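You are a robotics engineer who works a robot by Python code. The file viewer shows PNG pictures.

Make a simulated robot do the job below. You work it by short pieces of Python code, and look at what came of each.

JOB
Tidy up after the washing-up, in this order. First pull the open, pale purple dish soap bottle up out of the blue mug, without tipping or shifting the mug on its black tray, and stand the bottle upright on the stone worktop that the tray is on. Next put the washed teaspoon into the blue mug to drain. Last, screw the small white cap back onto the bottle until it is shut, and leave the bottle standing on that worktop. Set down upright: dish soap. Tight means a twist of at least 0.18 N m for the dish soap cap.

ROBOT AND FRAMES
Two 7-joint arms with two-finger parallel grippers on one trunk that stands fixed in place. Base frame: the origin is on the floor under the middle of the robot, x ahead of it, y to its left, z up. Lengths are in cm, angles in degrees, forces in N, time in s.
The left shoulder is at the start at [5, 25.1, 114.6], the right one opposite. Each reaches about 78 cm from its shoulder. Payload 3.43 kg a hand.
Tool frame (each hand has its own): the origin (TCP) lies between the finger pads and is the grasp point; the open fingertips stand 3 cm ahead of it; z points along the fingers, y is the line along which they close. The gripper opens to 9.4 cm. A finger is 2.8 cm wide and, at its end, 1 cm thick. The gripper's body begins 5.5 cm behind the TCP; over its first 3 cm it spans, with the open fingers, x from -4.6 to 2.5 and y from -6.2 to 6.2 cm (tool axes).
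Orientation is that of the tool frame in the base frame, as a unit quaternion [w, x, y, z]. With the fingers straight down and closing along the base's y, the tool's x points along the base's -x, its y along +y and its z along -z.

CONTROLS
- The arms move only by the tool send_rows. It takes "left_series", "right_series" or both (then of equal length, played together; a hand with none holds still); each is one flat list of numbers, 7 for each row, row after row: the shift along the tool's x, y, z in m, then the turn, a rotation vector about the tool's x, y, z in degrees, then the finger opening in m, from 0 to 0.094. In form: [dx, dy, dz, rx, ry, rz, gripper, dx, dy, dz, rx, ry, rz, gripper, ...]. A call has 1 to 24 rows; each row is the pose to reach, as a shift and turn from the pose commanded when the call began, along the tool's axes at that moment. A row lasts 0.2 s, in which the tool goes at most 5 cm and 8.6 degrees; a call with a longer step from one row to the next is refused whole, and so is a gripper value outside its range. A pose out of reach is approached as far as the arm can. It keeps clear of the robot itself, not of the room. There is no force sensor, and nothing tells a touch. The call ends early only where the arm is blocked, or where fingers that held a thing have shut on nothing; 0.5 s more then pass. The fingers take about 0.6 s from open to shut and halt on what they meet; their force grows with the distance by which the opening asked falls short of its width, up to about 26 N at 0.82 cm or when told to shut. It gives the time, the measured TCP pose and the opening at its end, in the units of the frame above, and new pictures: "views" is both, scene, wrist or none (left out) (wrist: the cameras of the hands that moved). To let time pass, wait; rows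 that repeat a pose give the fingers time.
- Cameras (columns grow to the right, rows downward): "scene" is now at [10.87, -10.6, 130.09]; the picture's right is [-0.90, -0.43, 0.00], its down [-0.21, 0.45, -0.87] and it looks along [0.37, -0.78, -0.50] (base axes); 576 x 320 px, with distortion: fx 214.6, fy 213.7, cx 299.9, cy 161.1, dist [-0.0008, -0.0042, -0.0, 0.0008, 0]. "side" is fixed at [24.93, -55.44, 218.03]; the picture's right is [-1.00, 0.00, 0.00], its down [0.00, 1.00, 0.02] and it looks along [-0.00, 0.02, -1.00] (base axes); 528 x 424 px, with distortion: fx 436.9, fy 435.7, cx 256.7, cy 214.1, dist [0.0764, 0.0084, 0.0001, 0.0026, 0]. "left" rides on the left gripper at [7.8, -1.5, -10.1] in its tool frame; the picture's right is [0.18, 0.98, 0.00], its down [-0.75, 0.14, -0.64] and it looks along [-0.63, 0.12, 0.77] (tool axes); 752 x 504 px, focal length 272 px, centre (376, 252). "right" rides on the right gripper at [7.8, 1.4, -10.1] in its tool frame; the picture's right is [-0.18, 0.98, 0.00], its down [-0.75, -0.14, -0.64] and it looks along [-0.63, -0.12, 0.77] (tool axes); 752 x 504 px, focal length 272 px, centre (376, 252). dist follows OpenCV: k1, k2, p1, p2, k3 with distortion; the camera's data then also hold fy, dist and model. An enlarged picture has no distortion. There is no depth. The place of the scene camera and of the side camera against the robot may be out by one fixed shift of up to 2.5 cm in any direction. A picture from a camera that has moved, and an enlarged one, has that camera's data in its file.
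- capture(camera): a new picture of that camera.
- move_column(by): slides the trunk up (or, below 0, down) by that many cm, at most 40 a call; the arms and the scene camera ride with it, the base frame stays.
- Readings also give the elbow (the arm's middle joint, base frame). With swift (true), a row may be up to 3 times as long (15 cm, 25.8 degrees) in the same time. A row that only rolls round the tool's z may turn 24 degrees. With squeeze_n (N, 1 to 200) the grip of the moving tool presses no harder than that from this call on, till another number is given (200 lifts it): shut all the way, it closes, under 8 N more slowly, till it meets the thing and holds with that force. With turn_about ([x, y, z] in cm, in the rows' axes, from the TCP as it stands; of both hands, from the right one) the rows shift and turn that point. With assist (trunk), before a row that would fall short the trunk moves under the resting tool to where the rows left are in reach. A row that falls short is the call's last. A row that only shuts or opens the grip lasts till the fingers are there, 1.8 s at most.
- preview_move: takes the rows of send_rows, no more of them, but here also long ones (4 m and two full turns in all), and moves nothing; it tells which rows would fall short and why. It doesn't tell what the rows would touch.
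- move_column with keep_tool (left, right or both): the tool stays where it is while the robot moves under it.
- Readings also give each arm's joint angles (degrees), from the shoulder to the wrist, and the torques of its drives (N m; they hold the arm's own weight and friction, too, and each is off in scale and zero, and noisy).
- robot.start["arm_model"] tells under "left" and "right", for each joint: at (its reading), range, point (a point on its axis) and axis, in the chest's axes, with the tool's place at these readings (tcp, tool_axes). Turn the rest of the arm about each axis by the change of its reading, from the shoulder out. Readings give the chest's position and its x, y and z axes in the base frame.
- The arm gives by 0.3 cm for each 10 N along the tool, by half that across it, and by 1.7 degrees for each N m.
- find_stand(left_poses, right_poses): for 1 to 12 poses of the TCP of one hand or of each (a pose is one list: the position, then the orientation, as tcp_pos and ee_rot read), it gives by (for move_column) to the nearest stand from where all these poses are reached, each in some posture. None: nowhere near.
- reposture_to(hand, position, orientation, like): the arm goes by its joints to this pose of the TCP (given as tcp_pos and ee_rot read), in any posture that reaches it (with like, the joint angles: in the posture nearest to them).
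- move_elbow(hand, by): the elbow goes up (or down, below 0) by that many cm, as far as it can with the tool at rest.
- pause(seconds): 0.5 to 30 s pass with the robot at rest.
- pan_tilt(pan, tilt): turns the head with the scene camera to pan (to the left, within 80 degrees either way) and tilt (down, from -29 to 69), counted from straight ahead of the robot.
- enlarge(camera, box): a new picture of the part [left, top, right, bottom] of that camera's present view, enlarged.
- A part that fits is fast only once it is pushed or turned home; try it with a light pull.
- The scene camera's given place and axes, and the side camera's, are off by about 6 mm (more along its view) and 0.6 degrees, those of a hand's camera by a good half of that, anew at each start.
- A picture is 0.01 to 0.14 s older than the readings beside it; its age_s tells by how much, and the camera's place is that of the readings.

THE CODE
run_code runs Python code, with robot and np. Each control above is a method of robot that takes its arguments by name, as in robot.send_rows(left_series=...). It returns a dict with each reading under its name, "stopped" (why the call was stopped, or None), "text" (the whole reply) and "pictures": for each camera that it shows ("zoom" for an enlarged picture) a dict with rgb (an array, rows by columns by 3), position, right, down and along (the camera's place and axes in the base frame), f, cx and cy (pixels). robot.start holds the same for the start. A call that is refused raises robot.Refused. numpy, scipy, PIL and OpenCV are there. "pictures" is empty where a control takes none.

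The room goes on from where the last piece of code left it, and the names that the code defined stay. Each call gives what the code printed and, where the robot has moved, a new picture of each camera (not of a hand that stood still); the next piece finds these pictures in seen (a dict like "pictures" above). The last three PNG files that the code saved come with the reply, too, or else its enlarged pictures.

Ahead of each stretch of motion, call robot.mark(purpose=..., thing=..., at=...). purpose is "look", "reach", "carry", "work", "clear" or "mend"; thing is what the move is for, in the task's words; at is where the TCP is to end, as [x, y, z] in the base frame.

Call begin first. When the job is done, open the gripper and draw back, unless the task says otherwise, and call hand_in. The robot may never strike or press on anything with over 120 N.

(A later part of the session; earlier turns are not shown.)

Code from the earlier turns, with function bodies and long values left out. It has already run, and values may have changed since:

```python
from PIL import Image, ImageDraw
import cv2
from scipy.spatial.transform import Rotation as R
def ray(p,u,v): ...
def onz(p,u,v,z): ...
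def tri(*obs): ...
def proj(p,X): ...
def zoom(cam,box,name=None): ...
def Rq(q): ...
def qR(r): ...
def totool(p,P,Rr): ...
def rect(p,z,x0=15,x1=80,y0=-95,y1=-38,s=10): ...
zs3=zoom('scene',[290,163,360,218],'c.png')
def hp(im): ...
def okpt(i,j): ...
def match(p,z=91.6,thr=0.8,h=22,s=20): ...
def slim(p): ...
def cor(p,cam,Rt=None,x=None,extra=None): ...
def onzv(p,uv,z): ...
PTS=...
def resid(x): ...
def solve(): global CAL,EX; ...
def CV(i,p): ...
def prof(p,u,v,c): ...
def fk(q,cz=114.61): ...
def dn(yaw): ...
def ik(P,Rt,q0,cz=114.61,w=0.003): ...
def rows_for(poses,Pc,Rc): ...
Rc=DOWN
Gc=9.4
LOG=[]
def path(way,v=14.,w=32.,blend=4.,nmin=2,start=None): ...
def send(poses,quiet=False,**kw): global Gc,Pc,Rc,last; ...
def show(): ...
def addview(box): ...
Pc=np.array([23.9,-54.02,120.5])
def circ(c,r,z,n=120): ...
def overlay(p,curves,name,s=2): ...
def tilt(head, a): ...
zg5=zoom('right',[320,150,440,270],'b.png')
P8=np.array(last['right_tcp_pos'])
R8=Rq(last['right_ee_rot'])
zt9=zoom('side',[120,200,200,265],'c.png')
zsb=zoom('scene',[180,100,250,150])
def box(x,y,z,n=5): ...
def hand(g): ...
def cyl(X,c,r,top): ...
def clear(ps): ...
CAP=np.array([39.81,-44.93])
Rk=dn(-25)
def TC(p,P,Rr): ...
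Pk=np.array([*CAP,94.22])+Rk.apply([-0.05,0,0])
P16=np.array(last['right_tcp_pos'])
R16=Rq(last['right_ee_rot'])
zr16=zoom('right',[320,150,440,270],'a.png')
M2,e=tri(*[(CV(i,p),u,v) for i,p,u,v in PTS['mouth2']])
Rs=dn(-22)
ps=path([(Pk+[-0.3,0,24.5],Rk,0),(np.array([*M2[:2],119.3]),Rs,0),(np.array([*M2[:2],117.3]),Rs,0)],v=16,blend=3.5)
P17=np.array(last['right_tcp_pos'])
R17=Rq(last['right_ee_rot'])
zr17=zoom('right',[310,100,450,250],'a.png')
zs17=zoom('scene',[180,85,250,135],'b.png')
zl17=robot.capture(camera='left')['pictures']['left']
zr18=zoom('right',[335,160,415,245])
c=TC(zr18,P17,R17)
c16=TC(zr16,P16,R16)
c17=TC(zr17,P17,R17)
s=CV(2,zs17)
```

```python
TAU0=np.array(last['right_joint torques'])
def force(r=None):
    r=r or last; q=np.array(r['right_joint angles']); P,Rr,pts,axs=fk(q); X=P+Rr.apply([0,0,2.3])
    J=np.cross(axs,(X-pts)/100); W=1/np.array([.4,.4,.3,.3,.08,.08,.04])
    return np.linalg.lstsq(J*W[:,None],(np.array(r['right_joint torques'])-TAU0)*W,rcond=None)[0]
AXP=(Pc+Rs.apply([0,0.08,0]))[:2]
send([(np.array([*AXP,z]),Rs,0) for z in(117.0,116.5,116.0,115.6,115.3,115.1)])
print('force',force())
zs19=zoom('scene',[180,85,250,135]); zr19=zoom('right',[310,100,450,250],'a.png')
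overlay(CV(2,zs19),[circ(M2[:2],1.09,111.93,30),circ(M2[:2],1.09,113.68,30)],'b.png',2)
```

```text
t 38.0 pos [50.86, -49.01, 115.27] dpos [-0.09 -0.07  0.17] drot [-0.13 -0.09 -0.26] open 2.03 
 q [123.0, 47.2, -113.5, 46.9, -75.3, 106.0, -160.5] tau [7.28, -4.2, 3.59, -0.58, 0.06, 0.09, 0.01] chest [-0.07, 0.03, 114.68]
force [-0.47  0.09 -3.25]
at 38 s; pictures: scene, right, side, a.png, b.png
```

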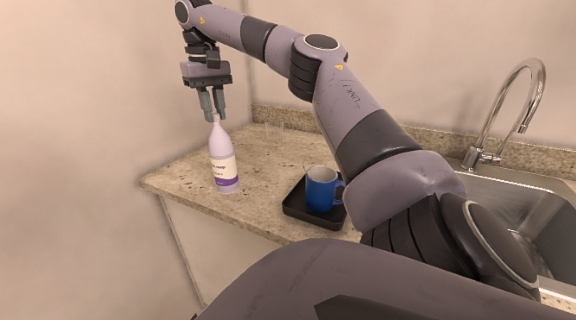

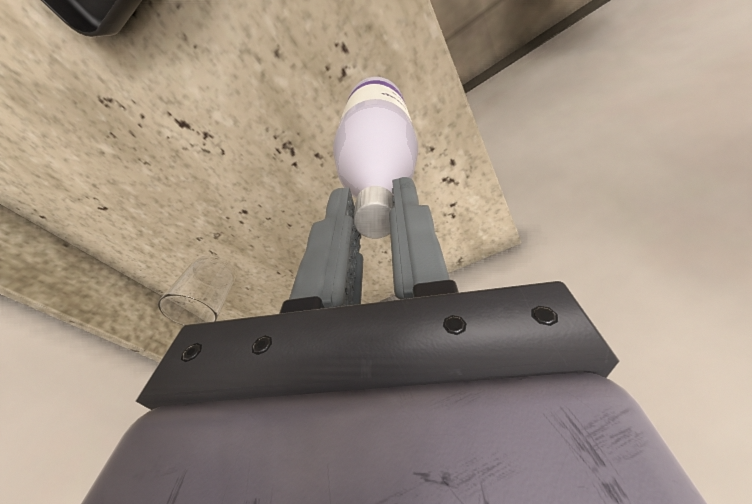

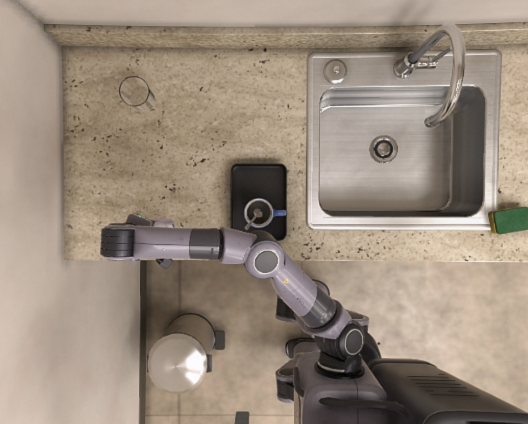

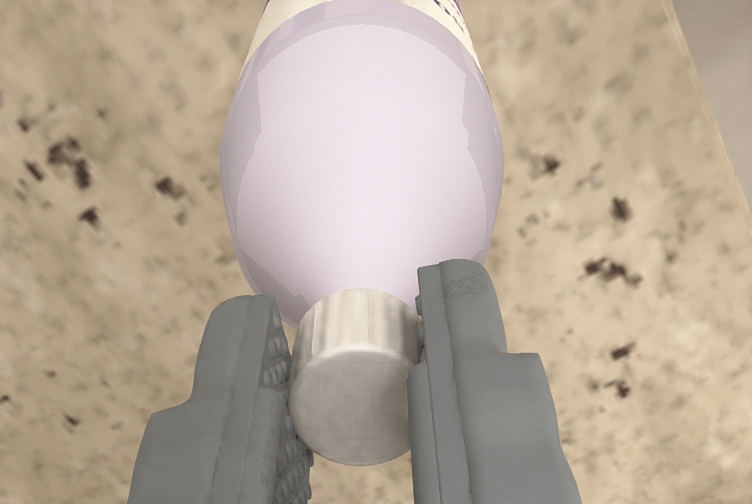

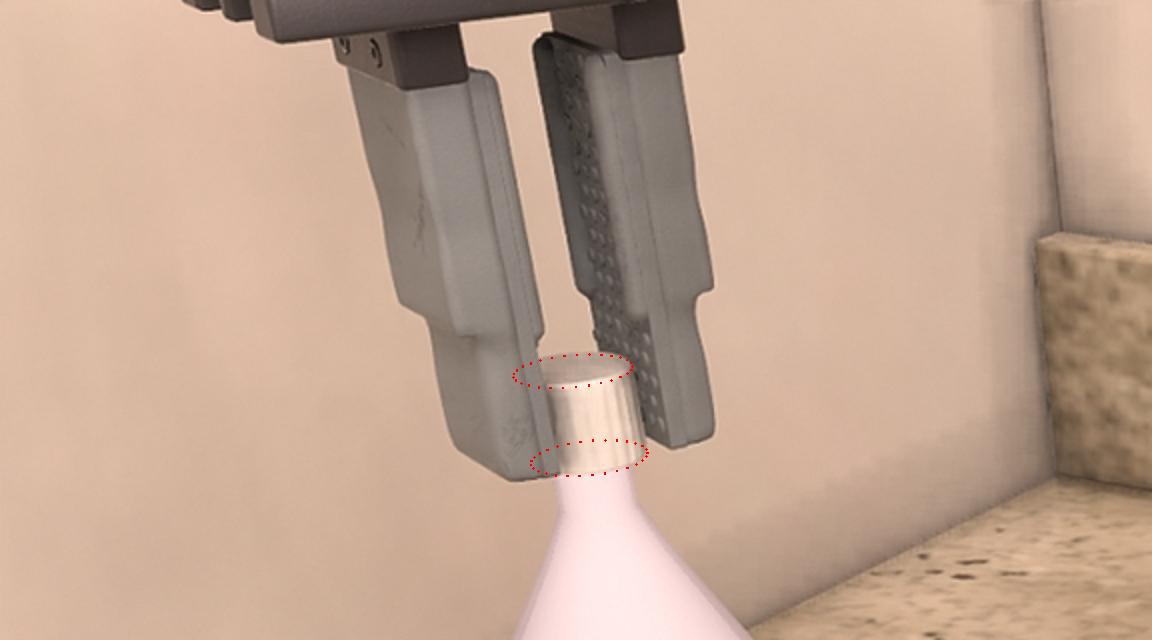

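```python
def unwrap(p,c=None,r=3.27):
    c=M2[:2] if c is None else c
    a=np.radians(np.arange(70,204,.5)); zs=np.arange(103.5,93,-.03); A,Z=np.meshgrid(a,zs)
    uv=proj(CV(2,p),np.stack([c[0]+r*np.cos(A).ravel(),c[1]+r*np.sin(A).ravel(),Z.ravel()],1)).astype(np.float32)
    return cv2.remap(p['rgb'],uv[:,0].reshape(A.shape)-.5,uv[:,1].reshape(A.shape)-.5,cv2.INTER_LINEAR)
LB=[190,145,260,200]
lab0=zoom('scene',LB); U0=unwrap(lab0)
def look(name='a.png'):
    l=zoom('scene',LB); t=zoom('scene',[180,85,250,135]); Uw=unwrap(l)
    g=lambda im: hp(im)
    m=cv2.matchTemplate(g(Uw),g(U0)[30:130,95:150],cv2.TM_CCOEFF_NORMED); b,a=np.unravel_index(m.argmax(),m.shape)
    print('bottle turned (ccw+)',(a-95)*.5,'score',round(float(m.max()),2),'force',force(),'tau7',last['right_joint torques'][6])
    Image.fromarray(np.vstack([np.hstack([zs19['rgb'],t['rgb']]),np.hstack([lab0['rgb'],l['rgb']])])).save(name)
    return t
YAW=-22.
def screw(deg,z,step=15):
    global YAW
    n=int(np.ceil(abs(deg)/step)); z0=Pc[2]
    ps=[(np.array([*AXP,z0+(z-z0)*(i+1)/n]),dn(YAW-deg*(i+1)/n),Gc) for i in range(n)]
    YAW-=deg; return ps
robot.mark(purpose='work',thing='small white cap, screw onto the bottle',at=[float(AXP[0]),float(AXP[1]),114.7])
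ps=[(np.array([*AXP,114.8]),Rs,0)]+[(np.array([*AXP,114.8-.1*(i+1)/6]),dn(YAW-15*(i+1)),0) for i in range(6)]; YAW-=90
send(ps); t1=look(); zr20=zoom('right',[310,100,450,250],'b.png')
```

```text
t 39.9 pos [51.0, -49.02, 115.2] dpos [ 0.05 -0.08  0.5 ] drot [-0.06 -0.32  0.08] open 2.03 
 q [124.8, 46.6, -118.1, 46.7, -71.9, 104.5, -71.5] tau [5.22, -4.78, 3.19, -0.2, 0.39, -0.02, -0.01] chest [-0.09, 0.09, 114.41]
bottle turned (ccw+) 0.0 score 0.98 force [ 0.24  1.7  -7.22] tau7 -0.01
at 40 s; pictures: scene, right, side, a.png, b.png
```

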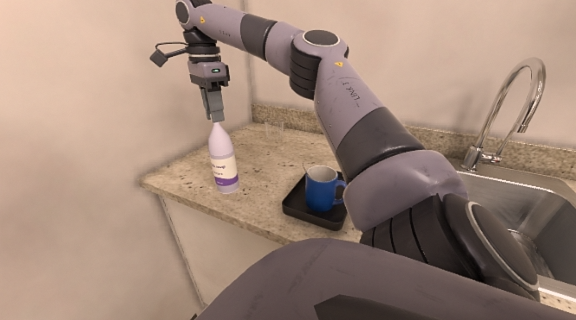

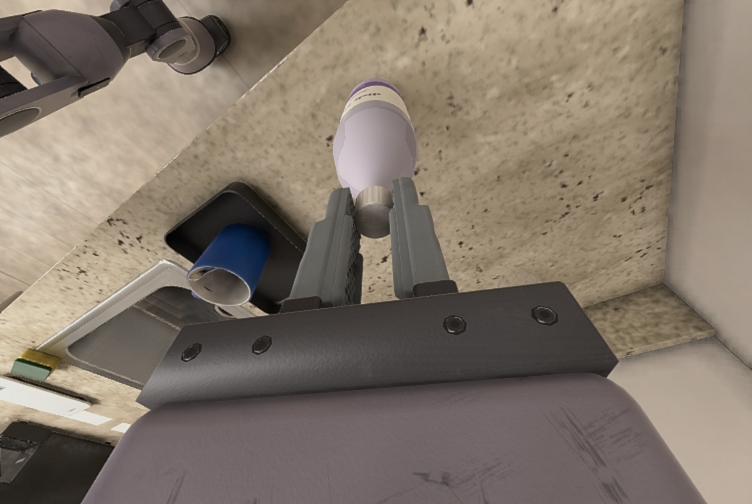

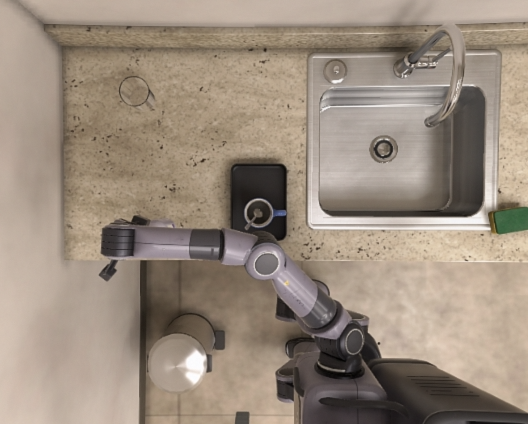

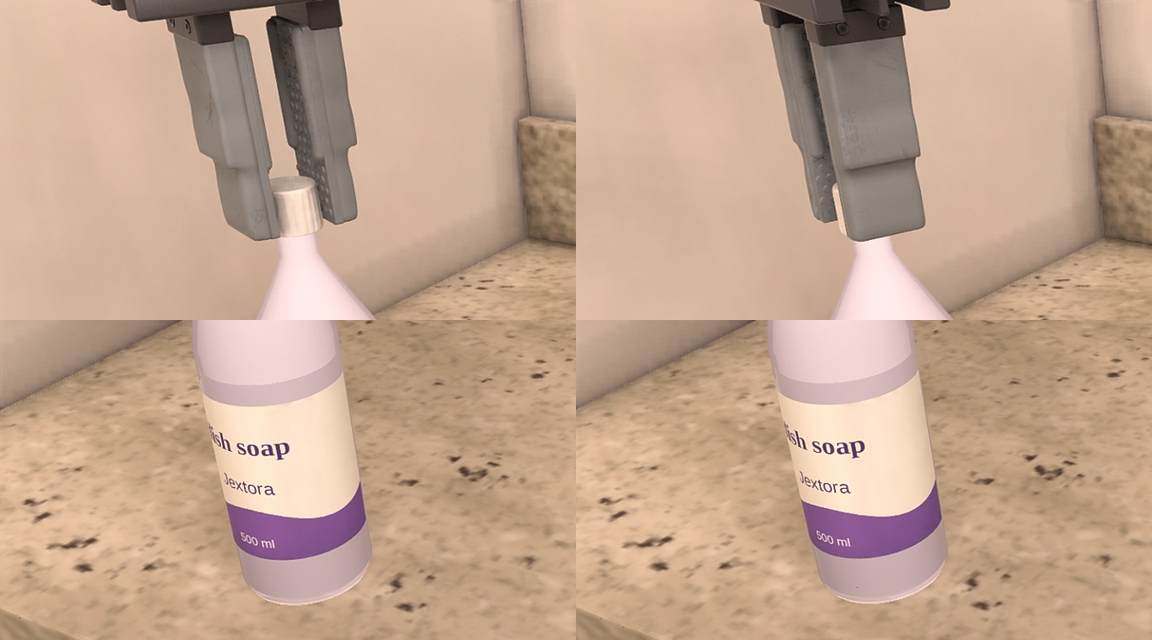

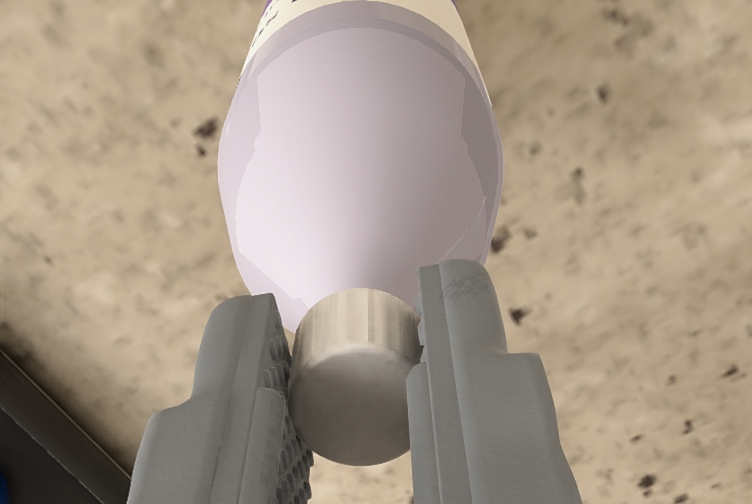

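```python
ps=screw(150,114.4,18); print(robot.preview_move(right_series=rows_for(ps,Pc,Rc))['text'])
send(ps); t2=look(); zr21=zoom('right',[310,100,450,250],'b.png')
```

```text
every row is in reach
t 42.0 pos [51.07, -48.88, 114.98] dpos [0.12 0.06 0.58] drot [0.   0.   0.03] open 2.03 
 q [127.7, 45.5, -126.1, 47.4, -66.4, 101.9, 78.0] tau [5.35, -3.62, 2.92, -0.87, -0.04, 0.0, 0.06] chest [-0.02, 0.09, 114.54]
bottle turned (ccw+) -4.5 score 0.98 force [-0.03 -0.58 -6.64] tau7 0.06
at 42 s; pictures: scene, right, side, a.png, b.png
```

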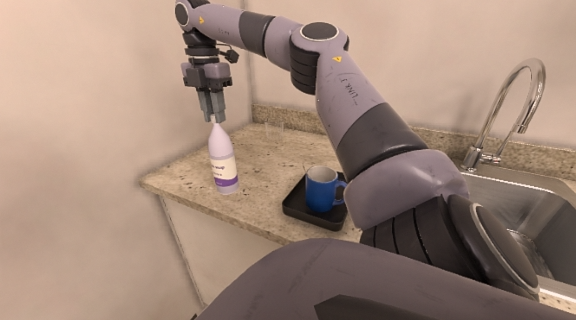

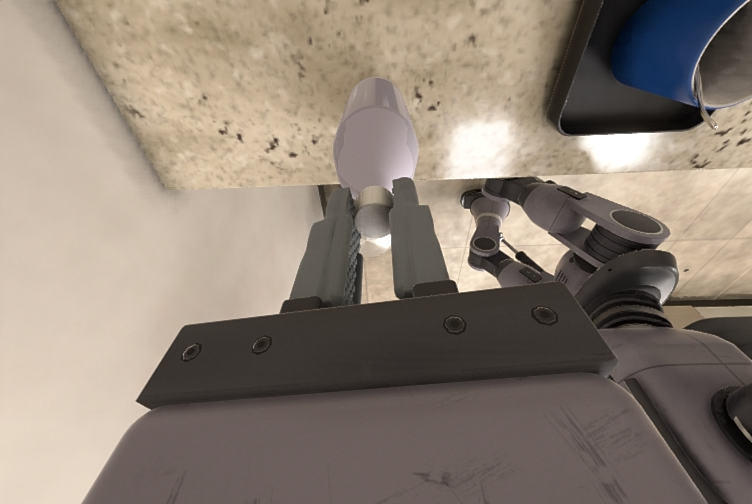

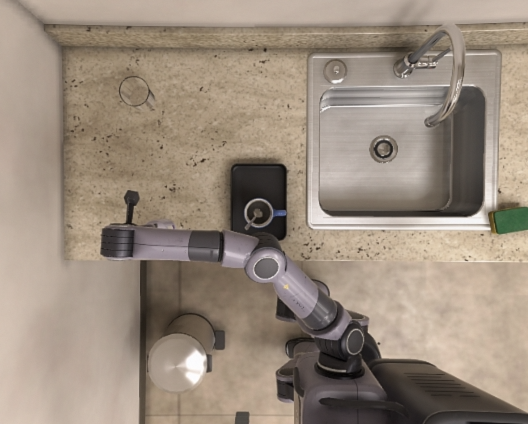

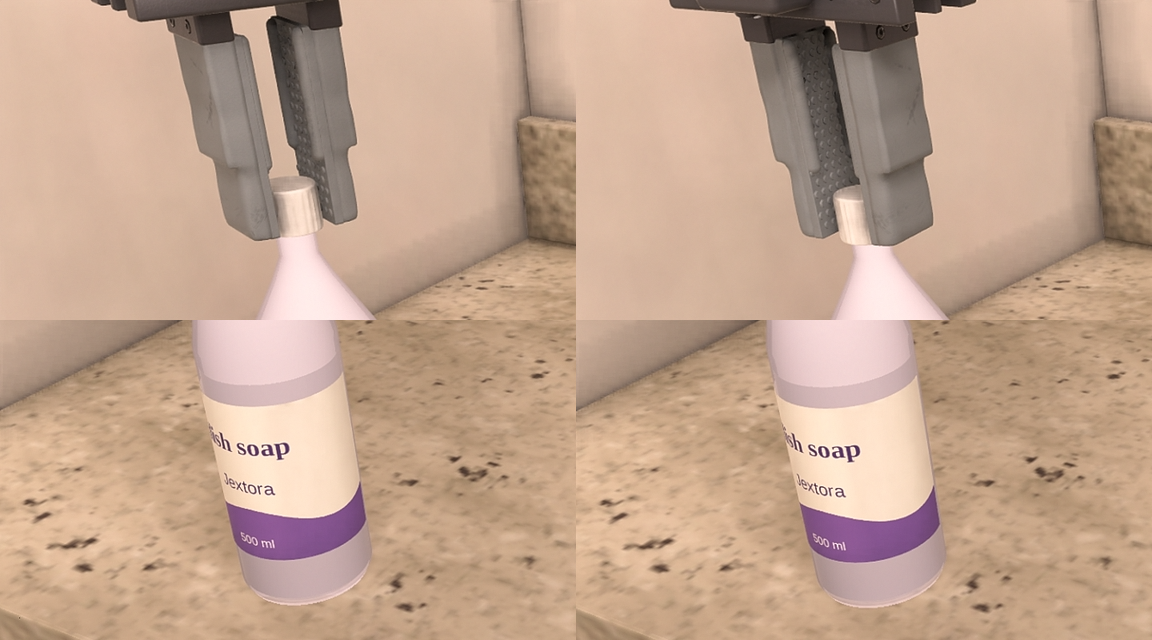

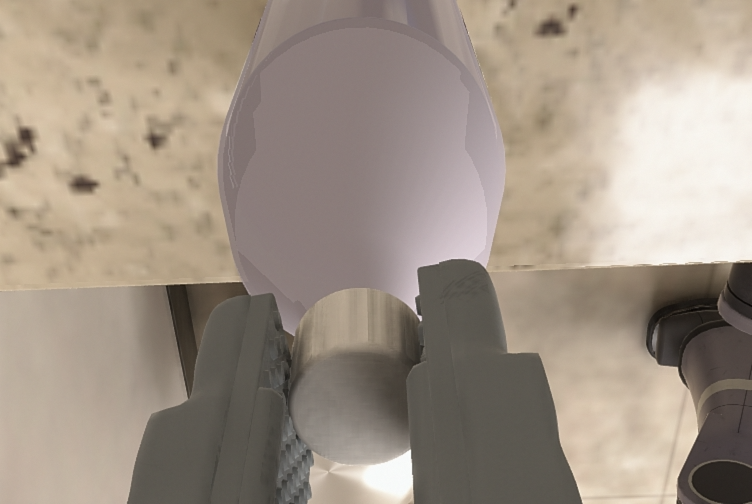

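```python
print(last['text'])
ps=[(np.array([*AXP,114.05]),Rc,0),(np.array([*AXP,113.85]),Rc,0)]+[(np.array([*AXP,113.85-.05*(i+1)/4]),dn(YAW-10*(i+1)),0) for i in range(4)]; YAW-=40
send(ps); t3=look(); zr22=zoom('right',[310,100,450,250],'b.png'); print(last['text'])
```

```text
t: 42.0
left_tcp_pos: [27.41, -5.46, 125.62]
left_ee_rot: [0.0, 0.0, 1.0, -0.001]
left_opening: 9.4
left_joint angles: [129.0, -3.7, -72.0, 77.0, -53.0, 109.6, -86.1]
left_joint torques: [7.63, 4.1, 4.49, -3.35, 0.07, -0.1, 0.0]
left_elbow: [27.36, 21.12, 134.07]
right_tcp_pos: [51.07, -48.88, 114.98]
right_ee_rot: [0.0, 0.755, -0.656, 0.0]
right_opening: 2.03
right_joint angles: [127.7, 45.5, -126.1, 47.4, -66.4, 101.9, 78.0]
right_joint torques: [5.35, -3.62, 2.92, -0.87, -0.04, 0.0, 0.06]
right_elbow: [23.38, -44.96, 127.28]
right joints allow a turn about the tool's z of: [90.0, -250.0]
trunk travel left (down, up): [-36.2, 7.0]
chest position: [-0.02, 0.09, 114.54]
chest axes: [[1.0, 0.0, 0.0005], [0.0, 1.0, -0.0005], [-0.0005, 0.0005, 1.0]]
head pan, tilt: [-64.6, 29.7]
t 43.6 pos [50.94, -48.69, 114.86] dpos [-0.01  0.25  1.06] drot [-0.08 -0.57  0.57] open 2.03 
 q [128.4, 45.5, -127.6, 48.2, -65.2, 100.8, 117.9] tau [2.22, -2.11, 0.35, 0.24, 0.14, -0.17, 0.21] chest [-0.09, 0.17, 114.53]
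bottle turned (ccw+) -29.5 score 0.92 force [  0.71  -0.23 -15.37] tau7 0.21
t: 43.6
left_tcp_pos: [27.35, -5.39, 125.72]
left_ee_rot: [0.001, 0.0, 1.0, -0.002]
left_opening: 9.4
left_joint angles: [129.0, -3.7, -72.0, 77.0, -53.0, 109.6, -86.1]
left_joint torques: [8.35, 3.31, 4.57, -3.6, 0.13, -0.01, -0.03]
left_elbow: [27.36, 21.12, 134.07]
right_tcp_pos: [50.94, -48.69, 114.86]
right_ee_rot: [0.004, -0.489, 0.872, -0.003]
right_opening: 2.03
right_joint angles: [128.4, 45.5, -127.6, 48.2, -65.2, 100.8, 117.9]
right_joint torques: [2.22, -2.11, 0.35, 0.24, 0.14, -0.17, 0.21]
right_elbow: [22.91, -45.37, 127.31]
right joints allow a turn about the tool's z of: [50.0, -290.0]
trunk travel left (down, up): [-36.2, 7.0]
chest position: [-0.09, 0.17, 114.53]
chest axes: [[1.0, 0.0, 0.0016], [0.0, 1.0, -0.0014], [-0.0016, 0.0014, 1.0]]
head pan, tilt: [-64.6, 29.7]
at 44 s; pictures: scene, right, side, a.png, b.png
```

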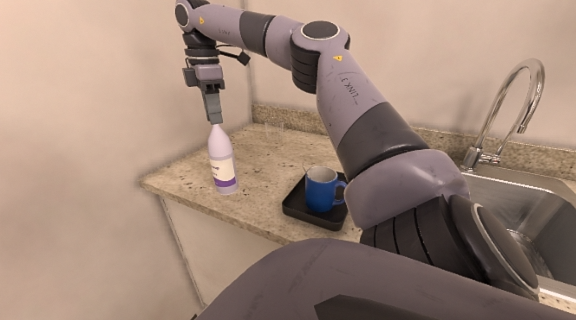

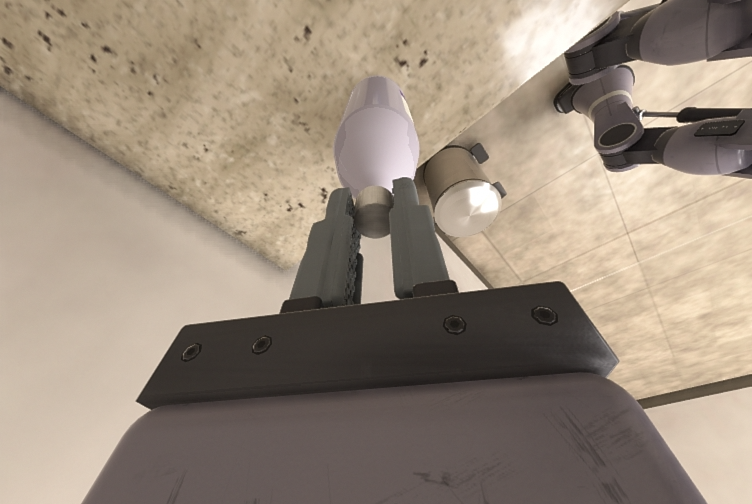

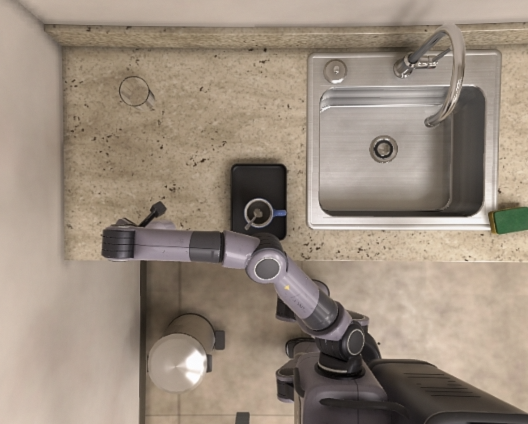

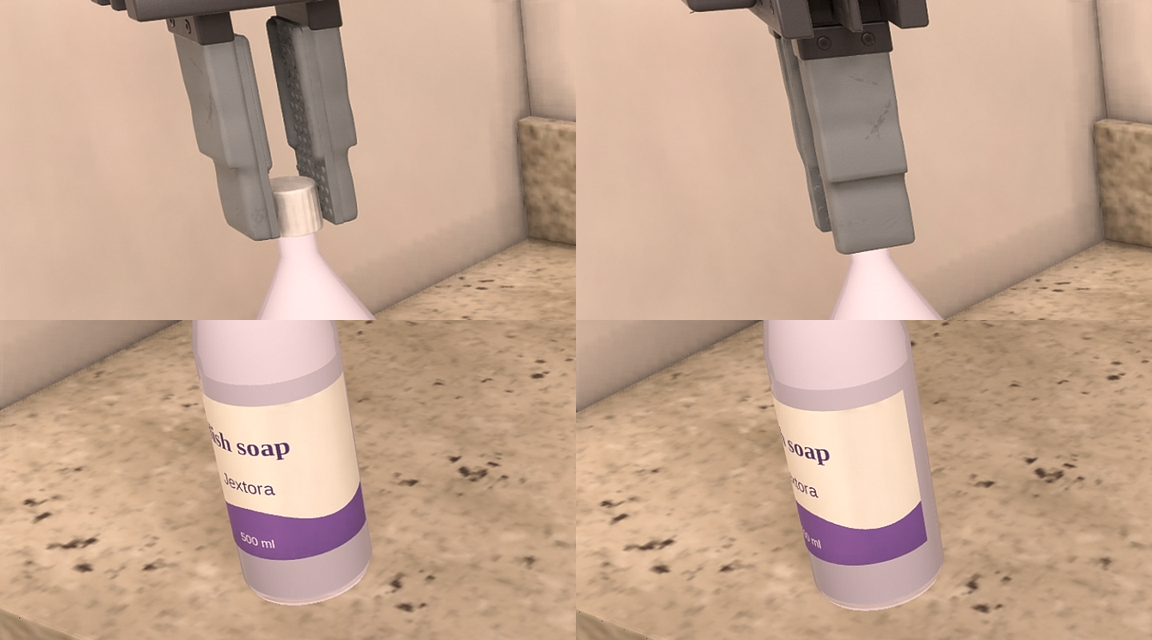

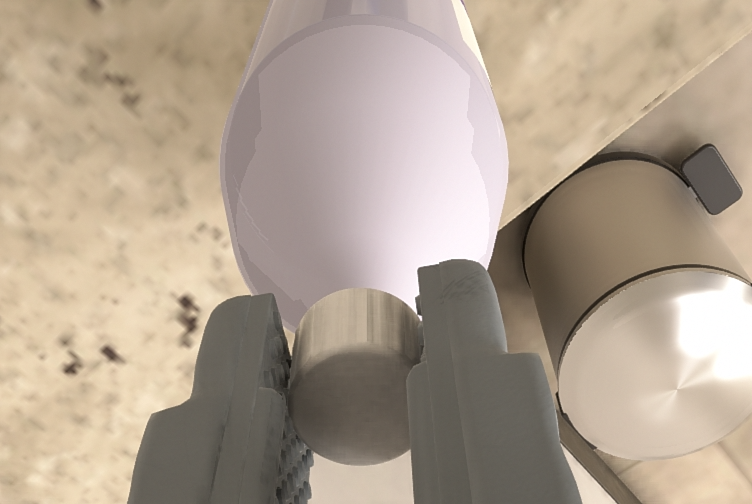

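```python
ps=[]
for s,d in((.5,0),(1,0),(1,6),(1,12),(1,18),(1,22)):
    ps.append((np.array([AXP[0]+.02*s,AXP[1]-.17*s,113.8-.8*s]),R.from_euler('y',.4*s,degrees=True)*dn(YAW-d),0))
YAW-=22
robot.mark(purpose='work',thing='small white cap, tighten',at=[float(AXP[0]),float(AXP[1]),114.8])
send(ps); t4=look(); zr23=zoom('right',[310,100,450,250],'b.png')
lab4=zoom('scene',LB); Image.fromarray(np.vstack([U0,unwrap(lab4,np.array(last['right_tcp_pos'][:2]))])).save('c.png')
print('tau7 free',[l['right_joint torques'][6] for l in LOG])
```

```text
t 45.3 pos [50.73, -48.83, 114.91] dpos [-0.24  0.28  1.91] drot [-0.04 -1.02  0.47] open 2.03 
 q [128.7, 45.5, -128.7, 48.3, -64.6, 100.3, 139.7] tau [-2.45, -0.28, -2.73, 0.95, 0.07, 0.2, 0.3] chest [-0.21, 0.14, 114.62]
bottle turned (ccw+) -42.5 score 0.93 force [ -1.01  -0.79 -25.85] tau7 0.3
tau7 free [0.03, 0.02, -0.01, 0.04, 0.0, 0.02, 0.0, 0.05, -0.03, -0.02, -0.04, 0.01, 0.05, 0.03, 0.06, 0.01, -0.01, 0.06, 0.21, 0.3]
at 45 s; pictures: scene, right, side, a.png, b.png, c.png
```

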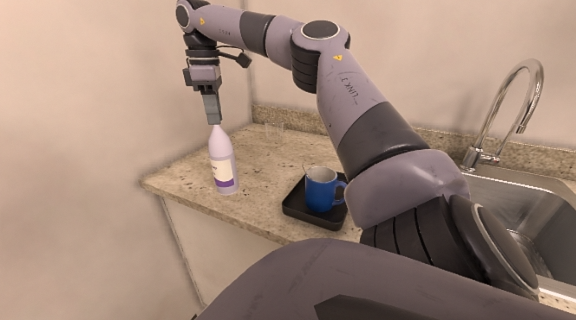

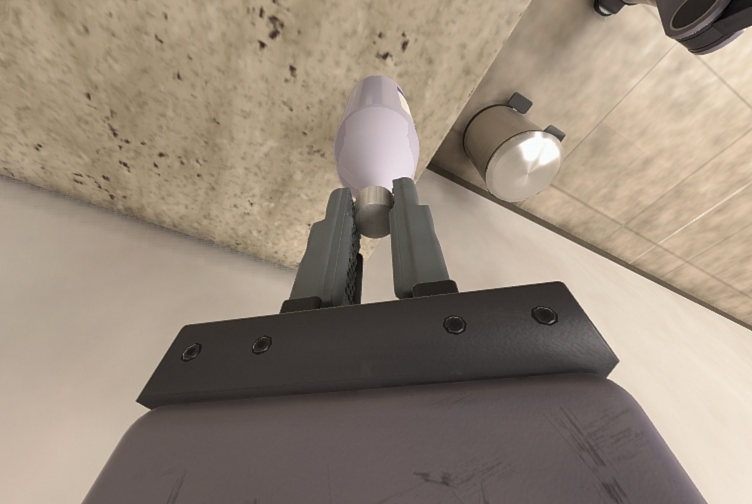

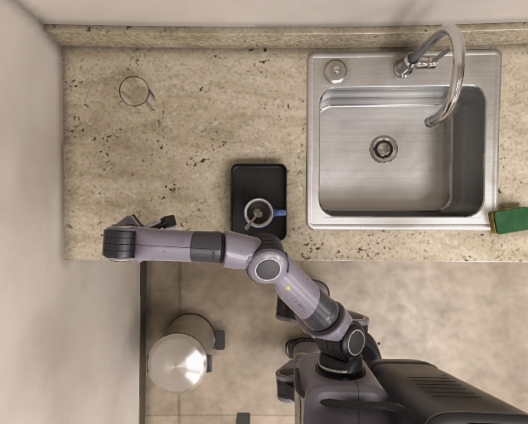

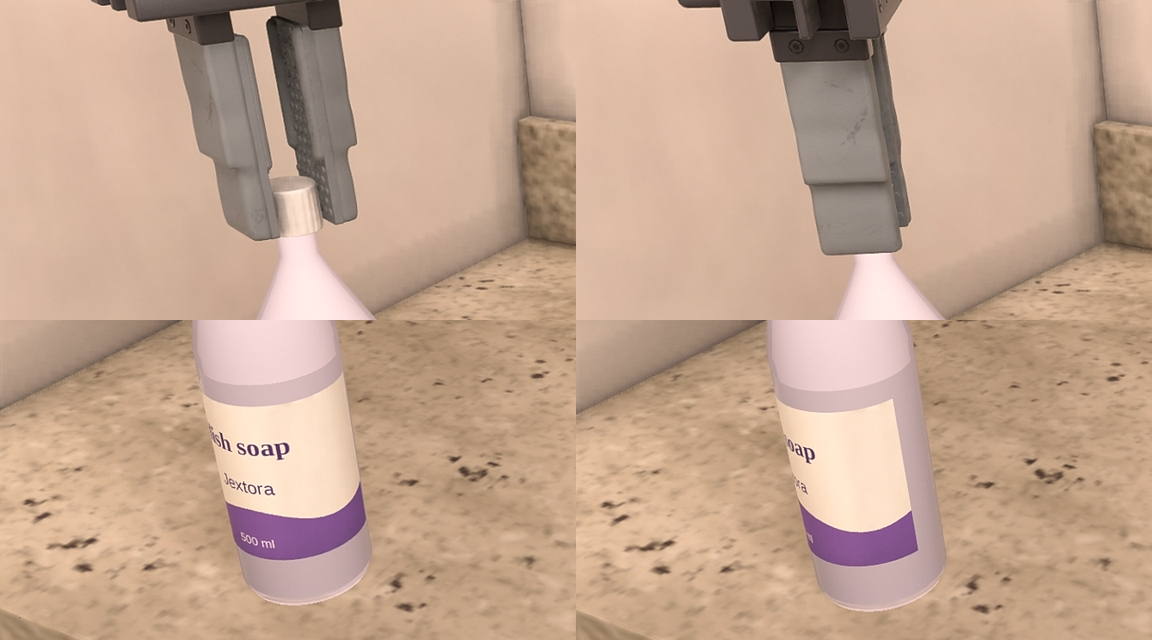

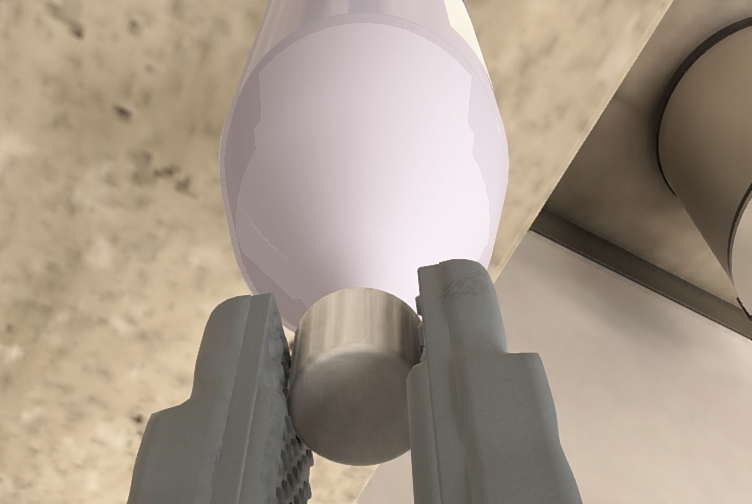

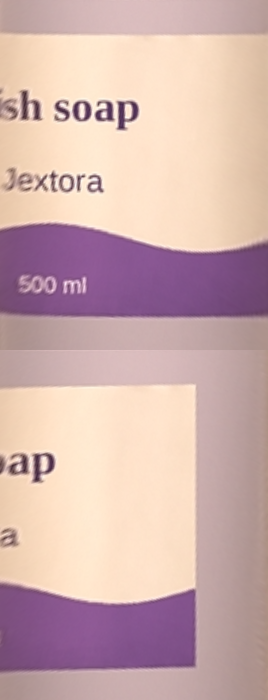

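```python
Re=dn(YAW); E=np.array([50.85,-48.88,114.85])
robot.mark(purpose='clear',thing='small white cap and bottle',at=[42,-43,124])
ps=[(Pc+(E-Pc)*s,R.from_euler('y',.4*(1-s),degrees=True)*Re,0) for s in(.4,.8,1)]+[(E,Re,6.0)]
send(ps)
if last['right_opening']>5:
    ps=path([(E+[0,0,7.5],Re,8.0),(np.array([42,-43,124.]),Re,9.4)],v=14,blend=3)
    tx=robot.preview_move(right_series=rows_for(ps,Pc,Rc))['text'];print(tx)
    if tx.startswith('every'): send(ps)
ze1=zoom('scene',[180,95,370,230],'a.png'); ze2=zoom('scene',[180,85,250,135],'b.png'); ze3=zoom('scene',[290,163,360,218]); Image.fromarray(np.vstack([zs3['rgb'],ze3['rgb']])).save('c.png')
```

```text
t 46.5 pos [50.77, -48.9, 114.92] dpos [-0.08 -0.02  0.07] drot [ 0.18 -0.18  0.11] open 5.98 
 q [129.1, 45.7, -128.7, 48.6, -64.7, 100.9, 140.1] tau [8.06, -5.89, 4.2, -1.77, -0.02, 0.15, 0.01] chest [0.05, 0.01, 114.66]
every row is in reach
t 48.7 pos [41.89, -43.04, 124.0] dpos [-0.11 -0.04  0.  ] drot [ 0.25 -0.04  0.11] open 9.37 
 q [149.9, 51.5, -127.9, 71.4, -61.5, 112.7, 157.4] tau [5.8, -7.49, 5.06, -1.88, 0.04, 0.2, 0.08] chest [-0.02, 0.07, 114.57]
at 49 s; pictures: scene, right, side, a.png, b.png, c.png
```

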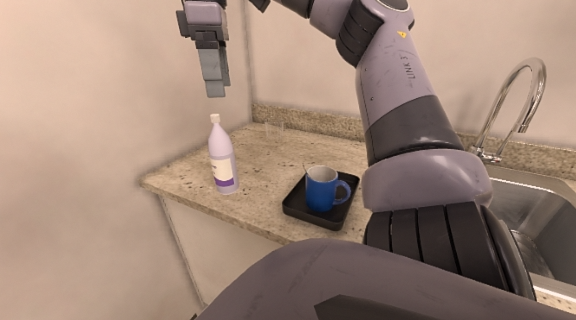

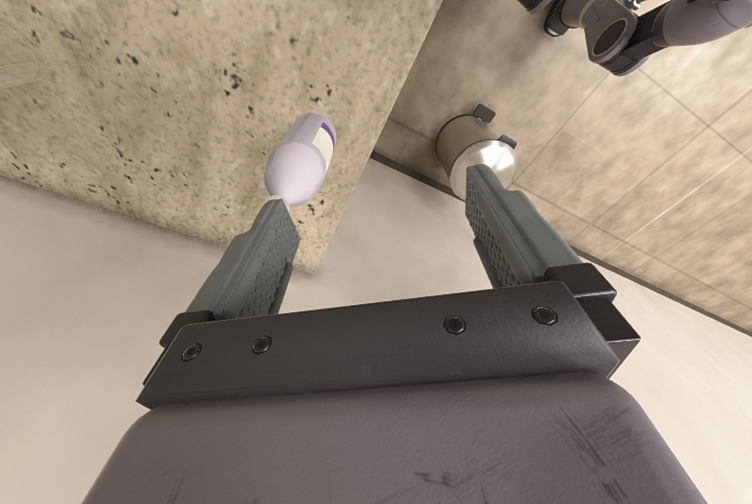

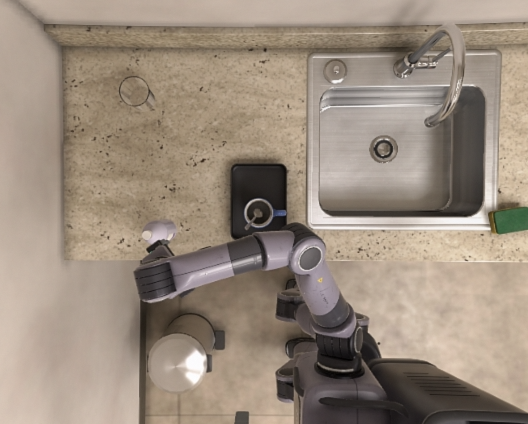

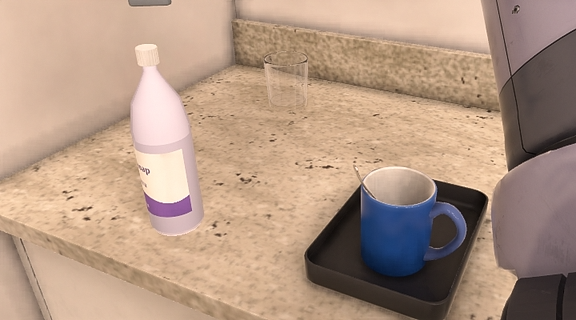

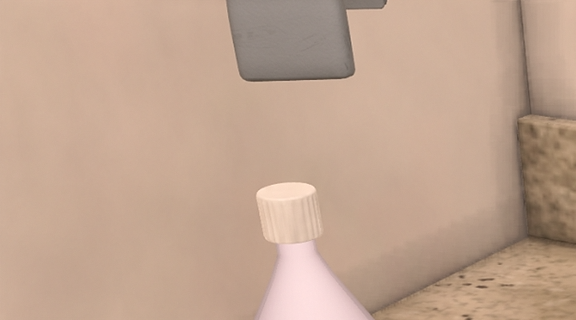

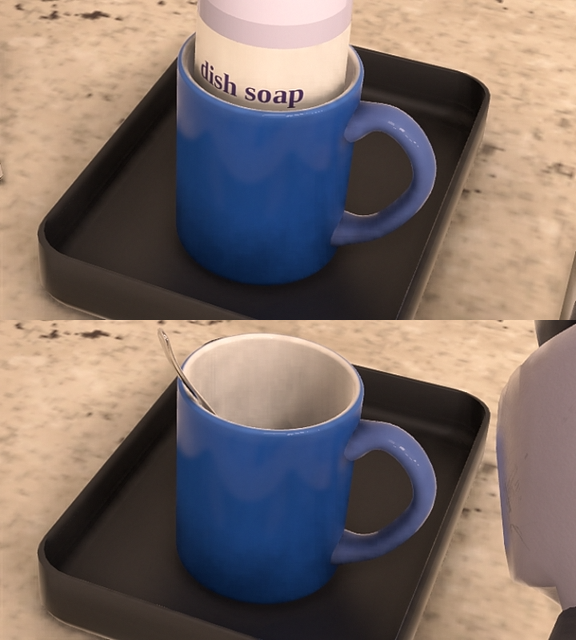

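Request:
hand_in()

```text
Handed in.
```

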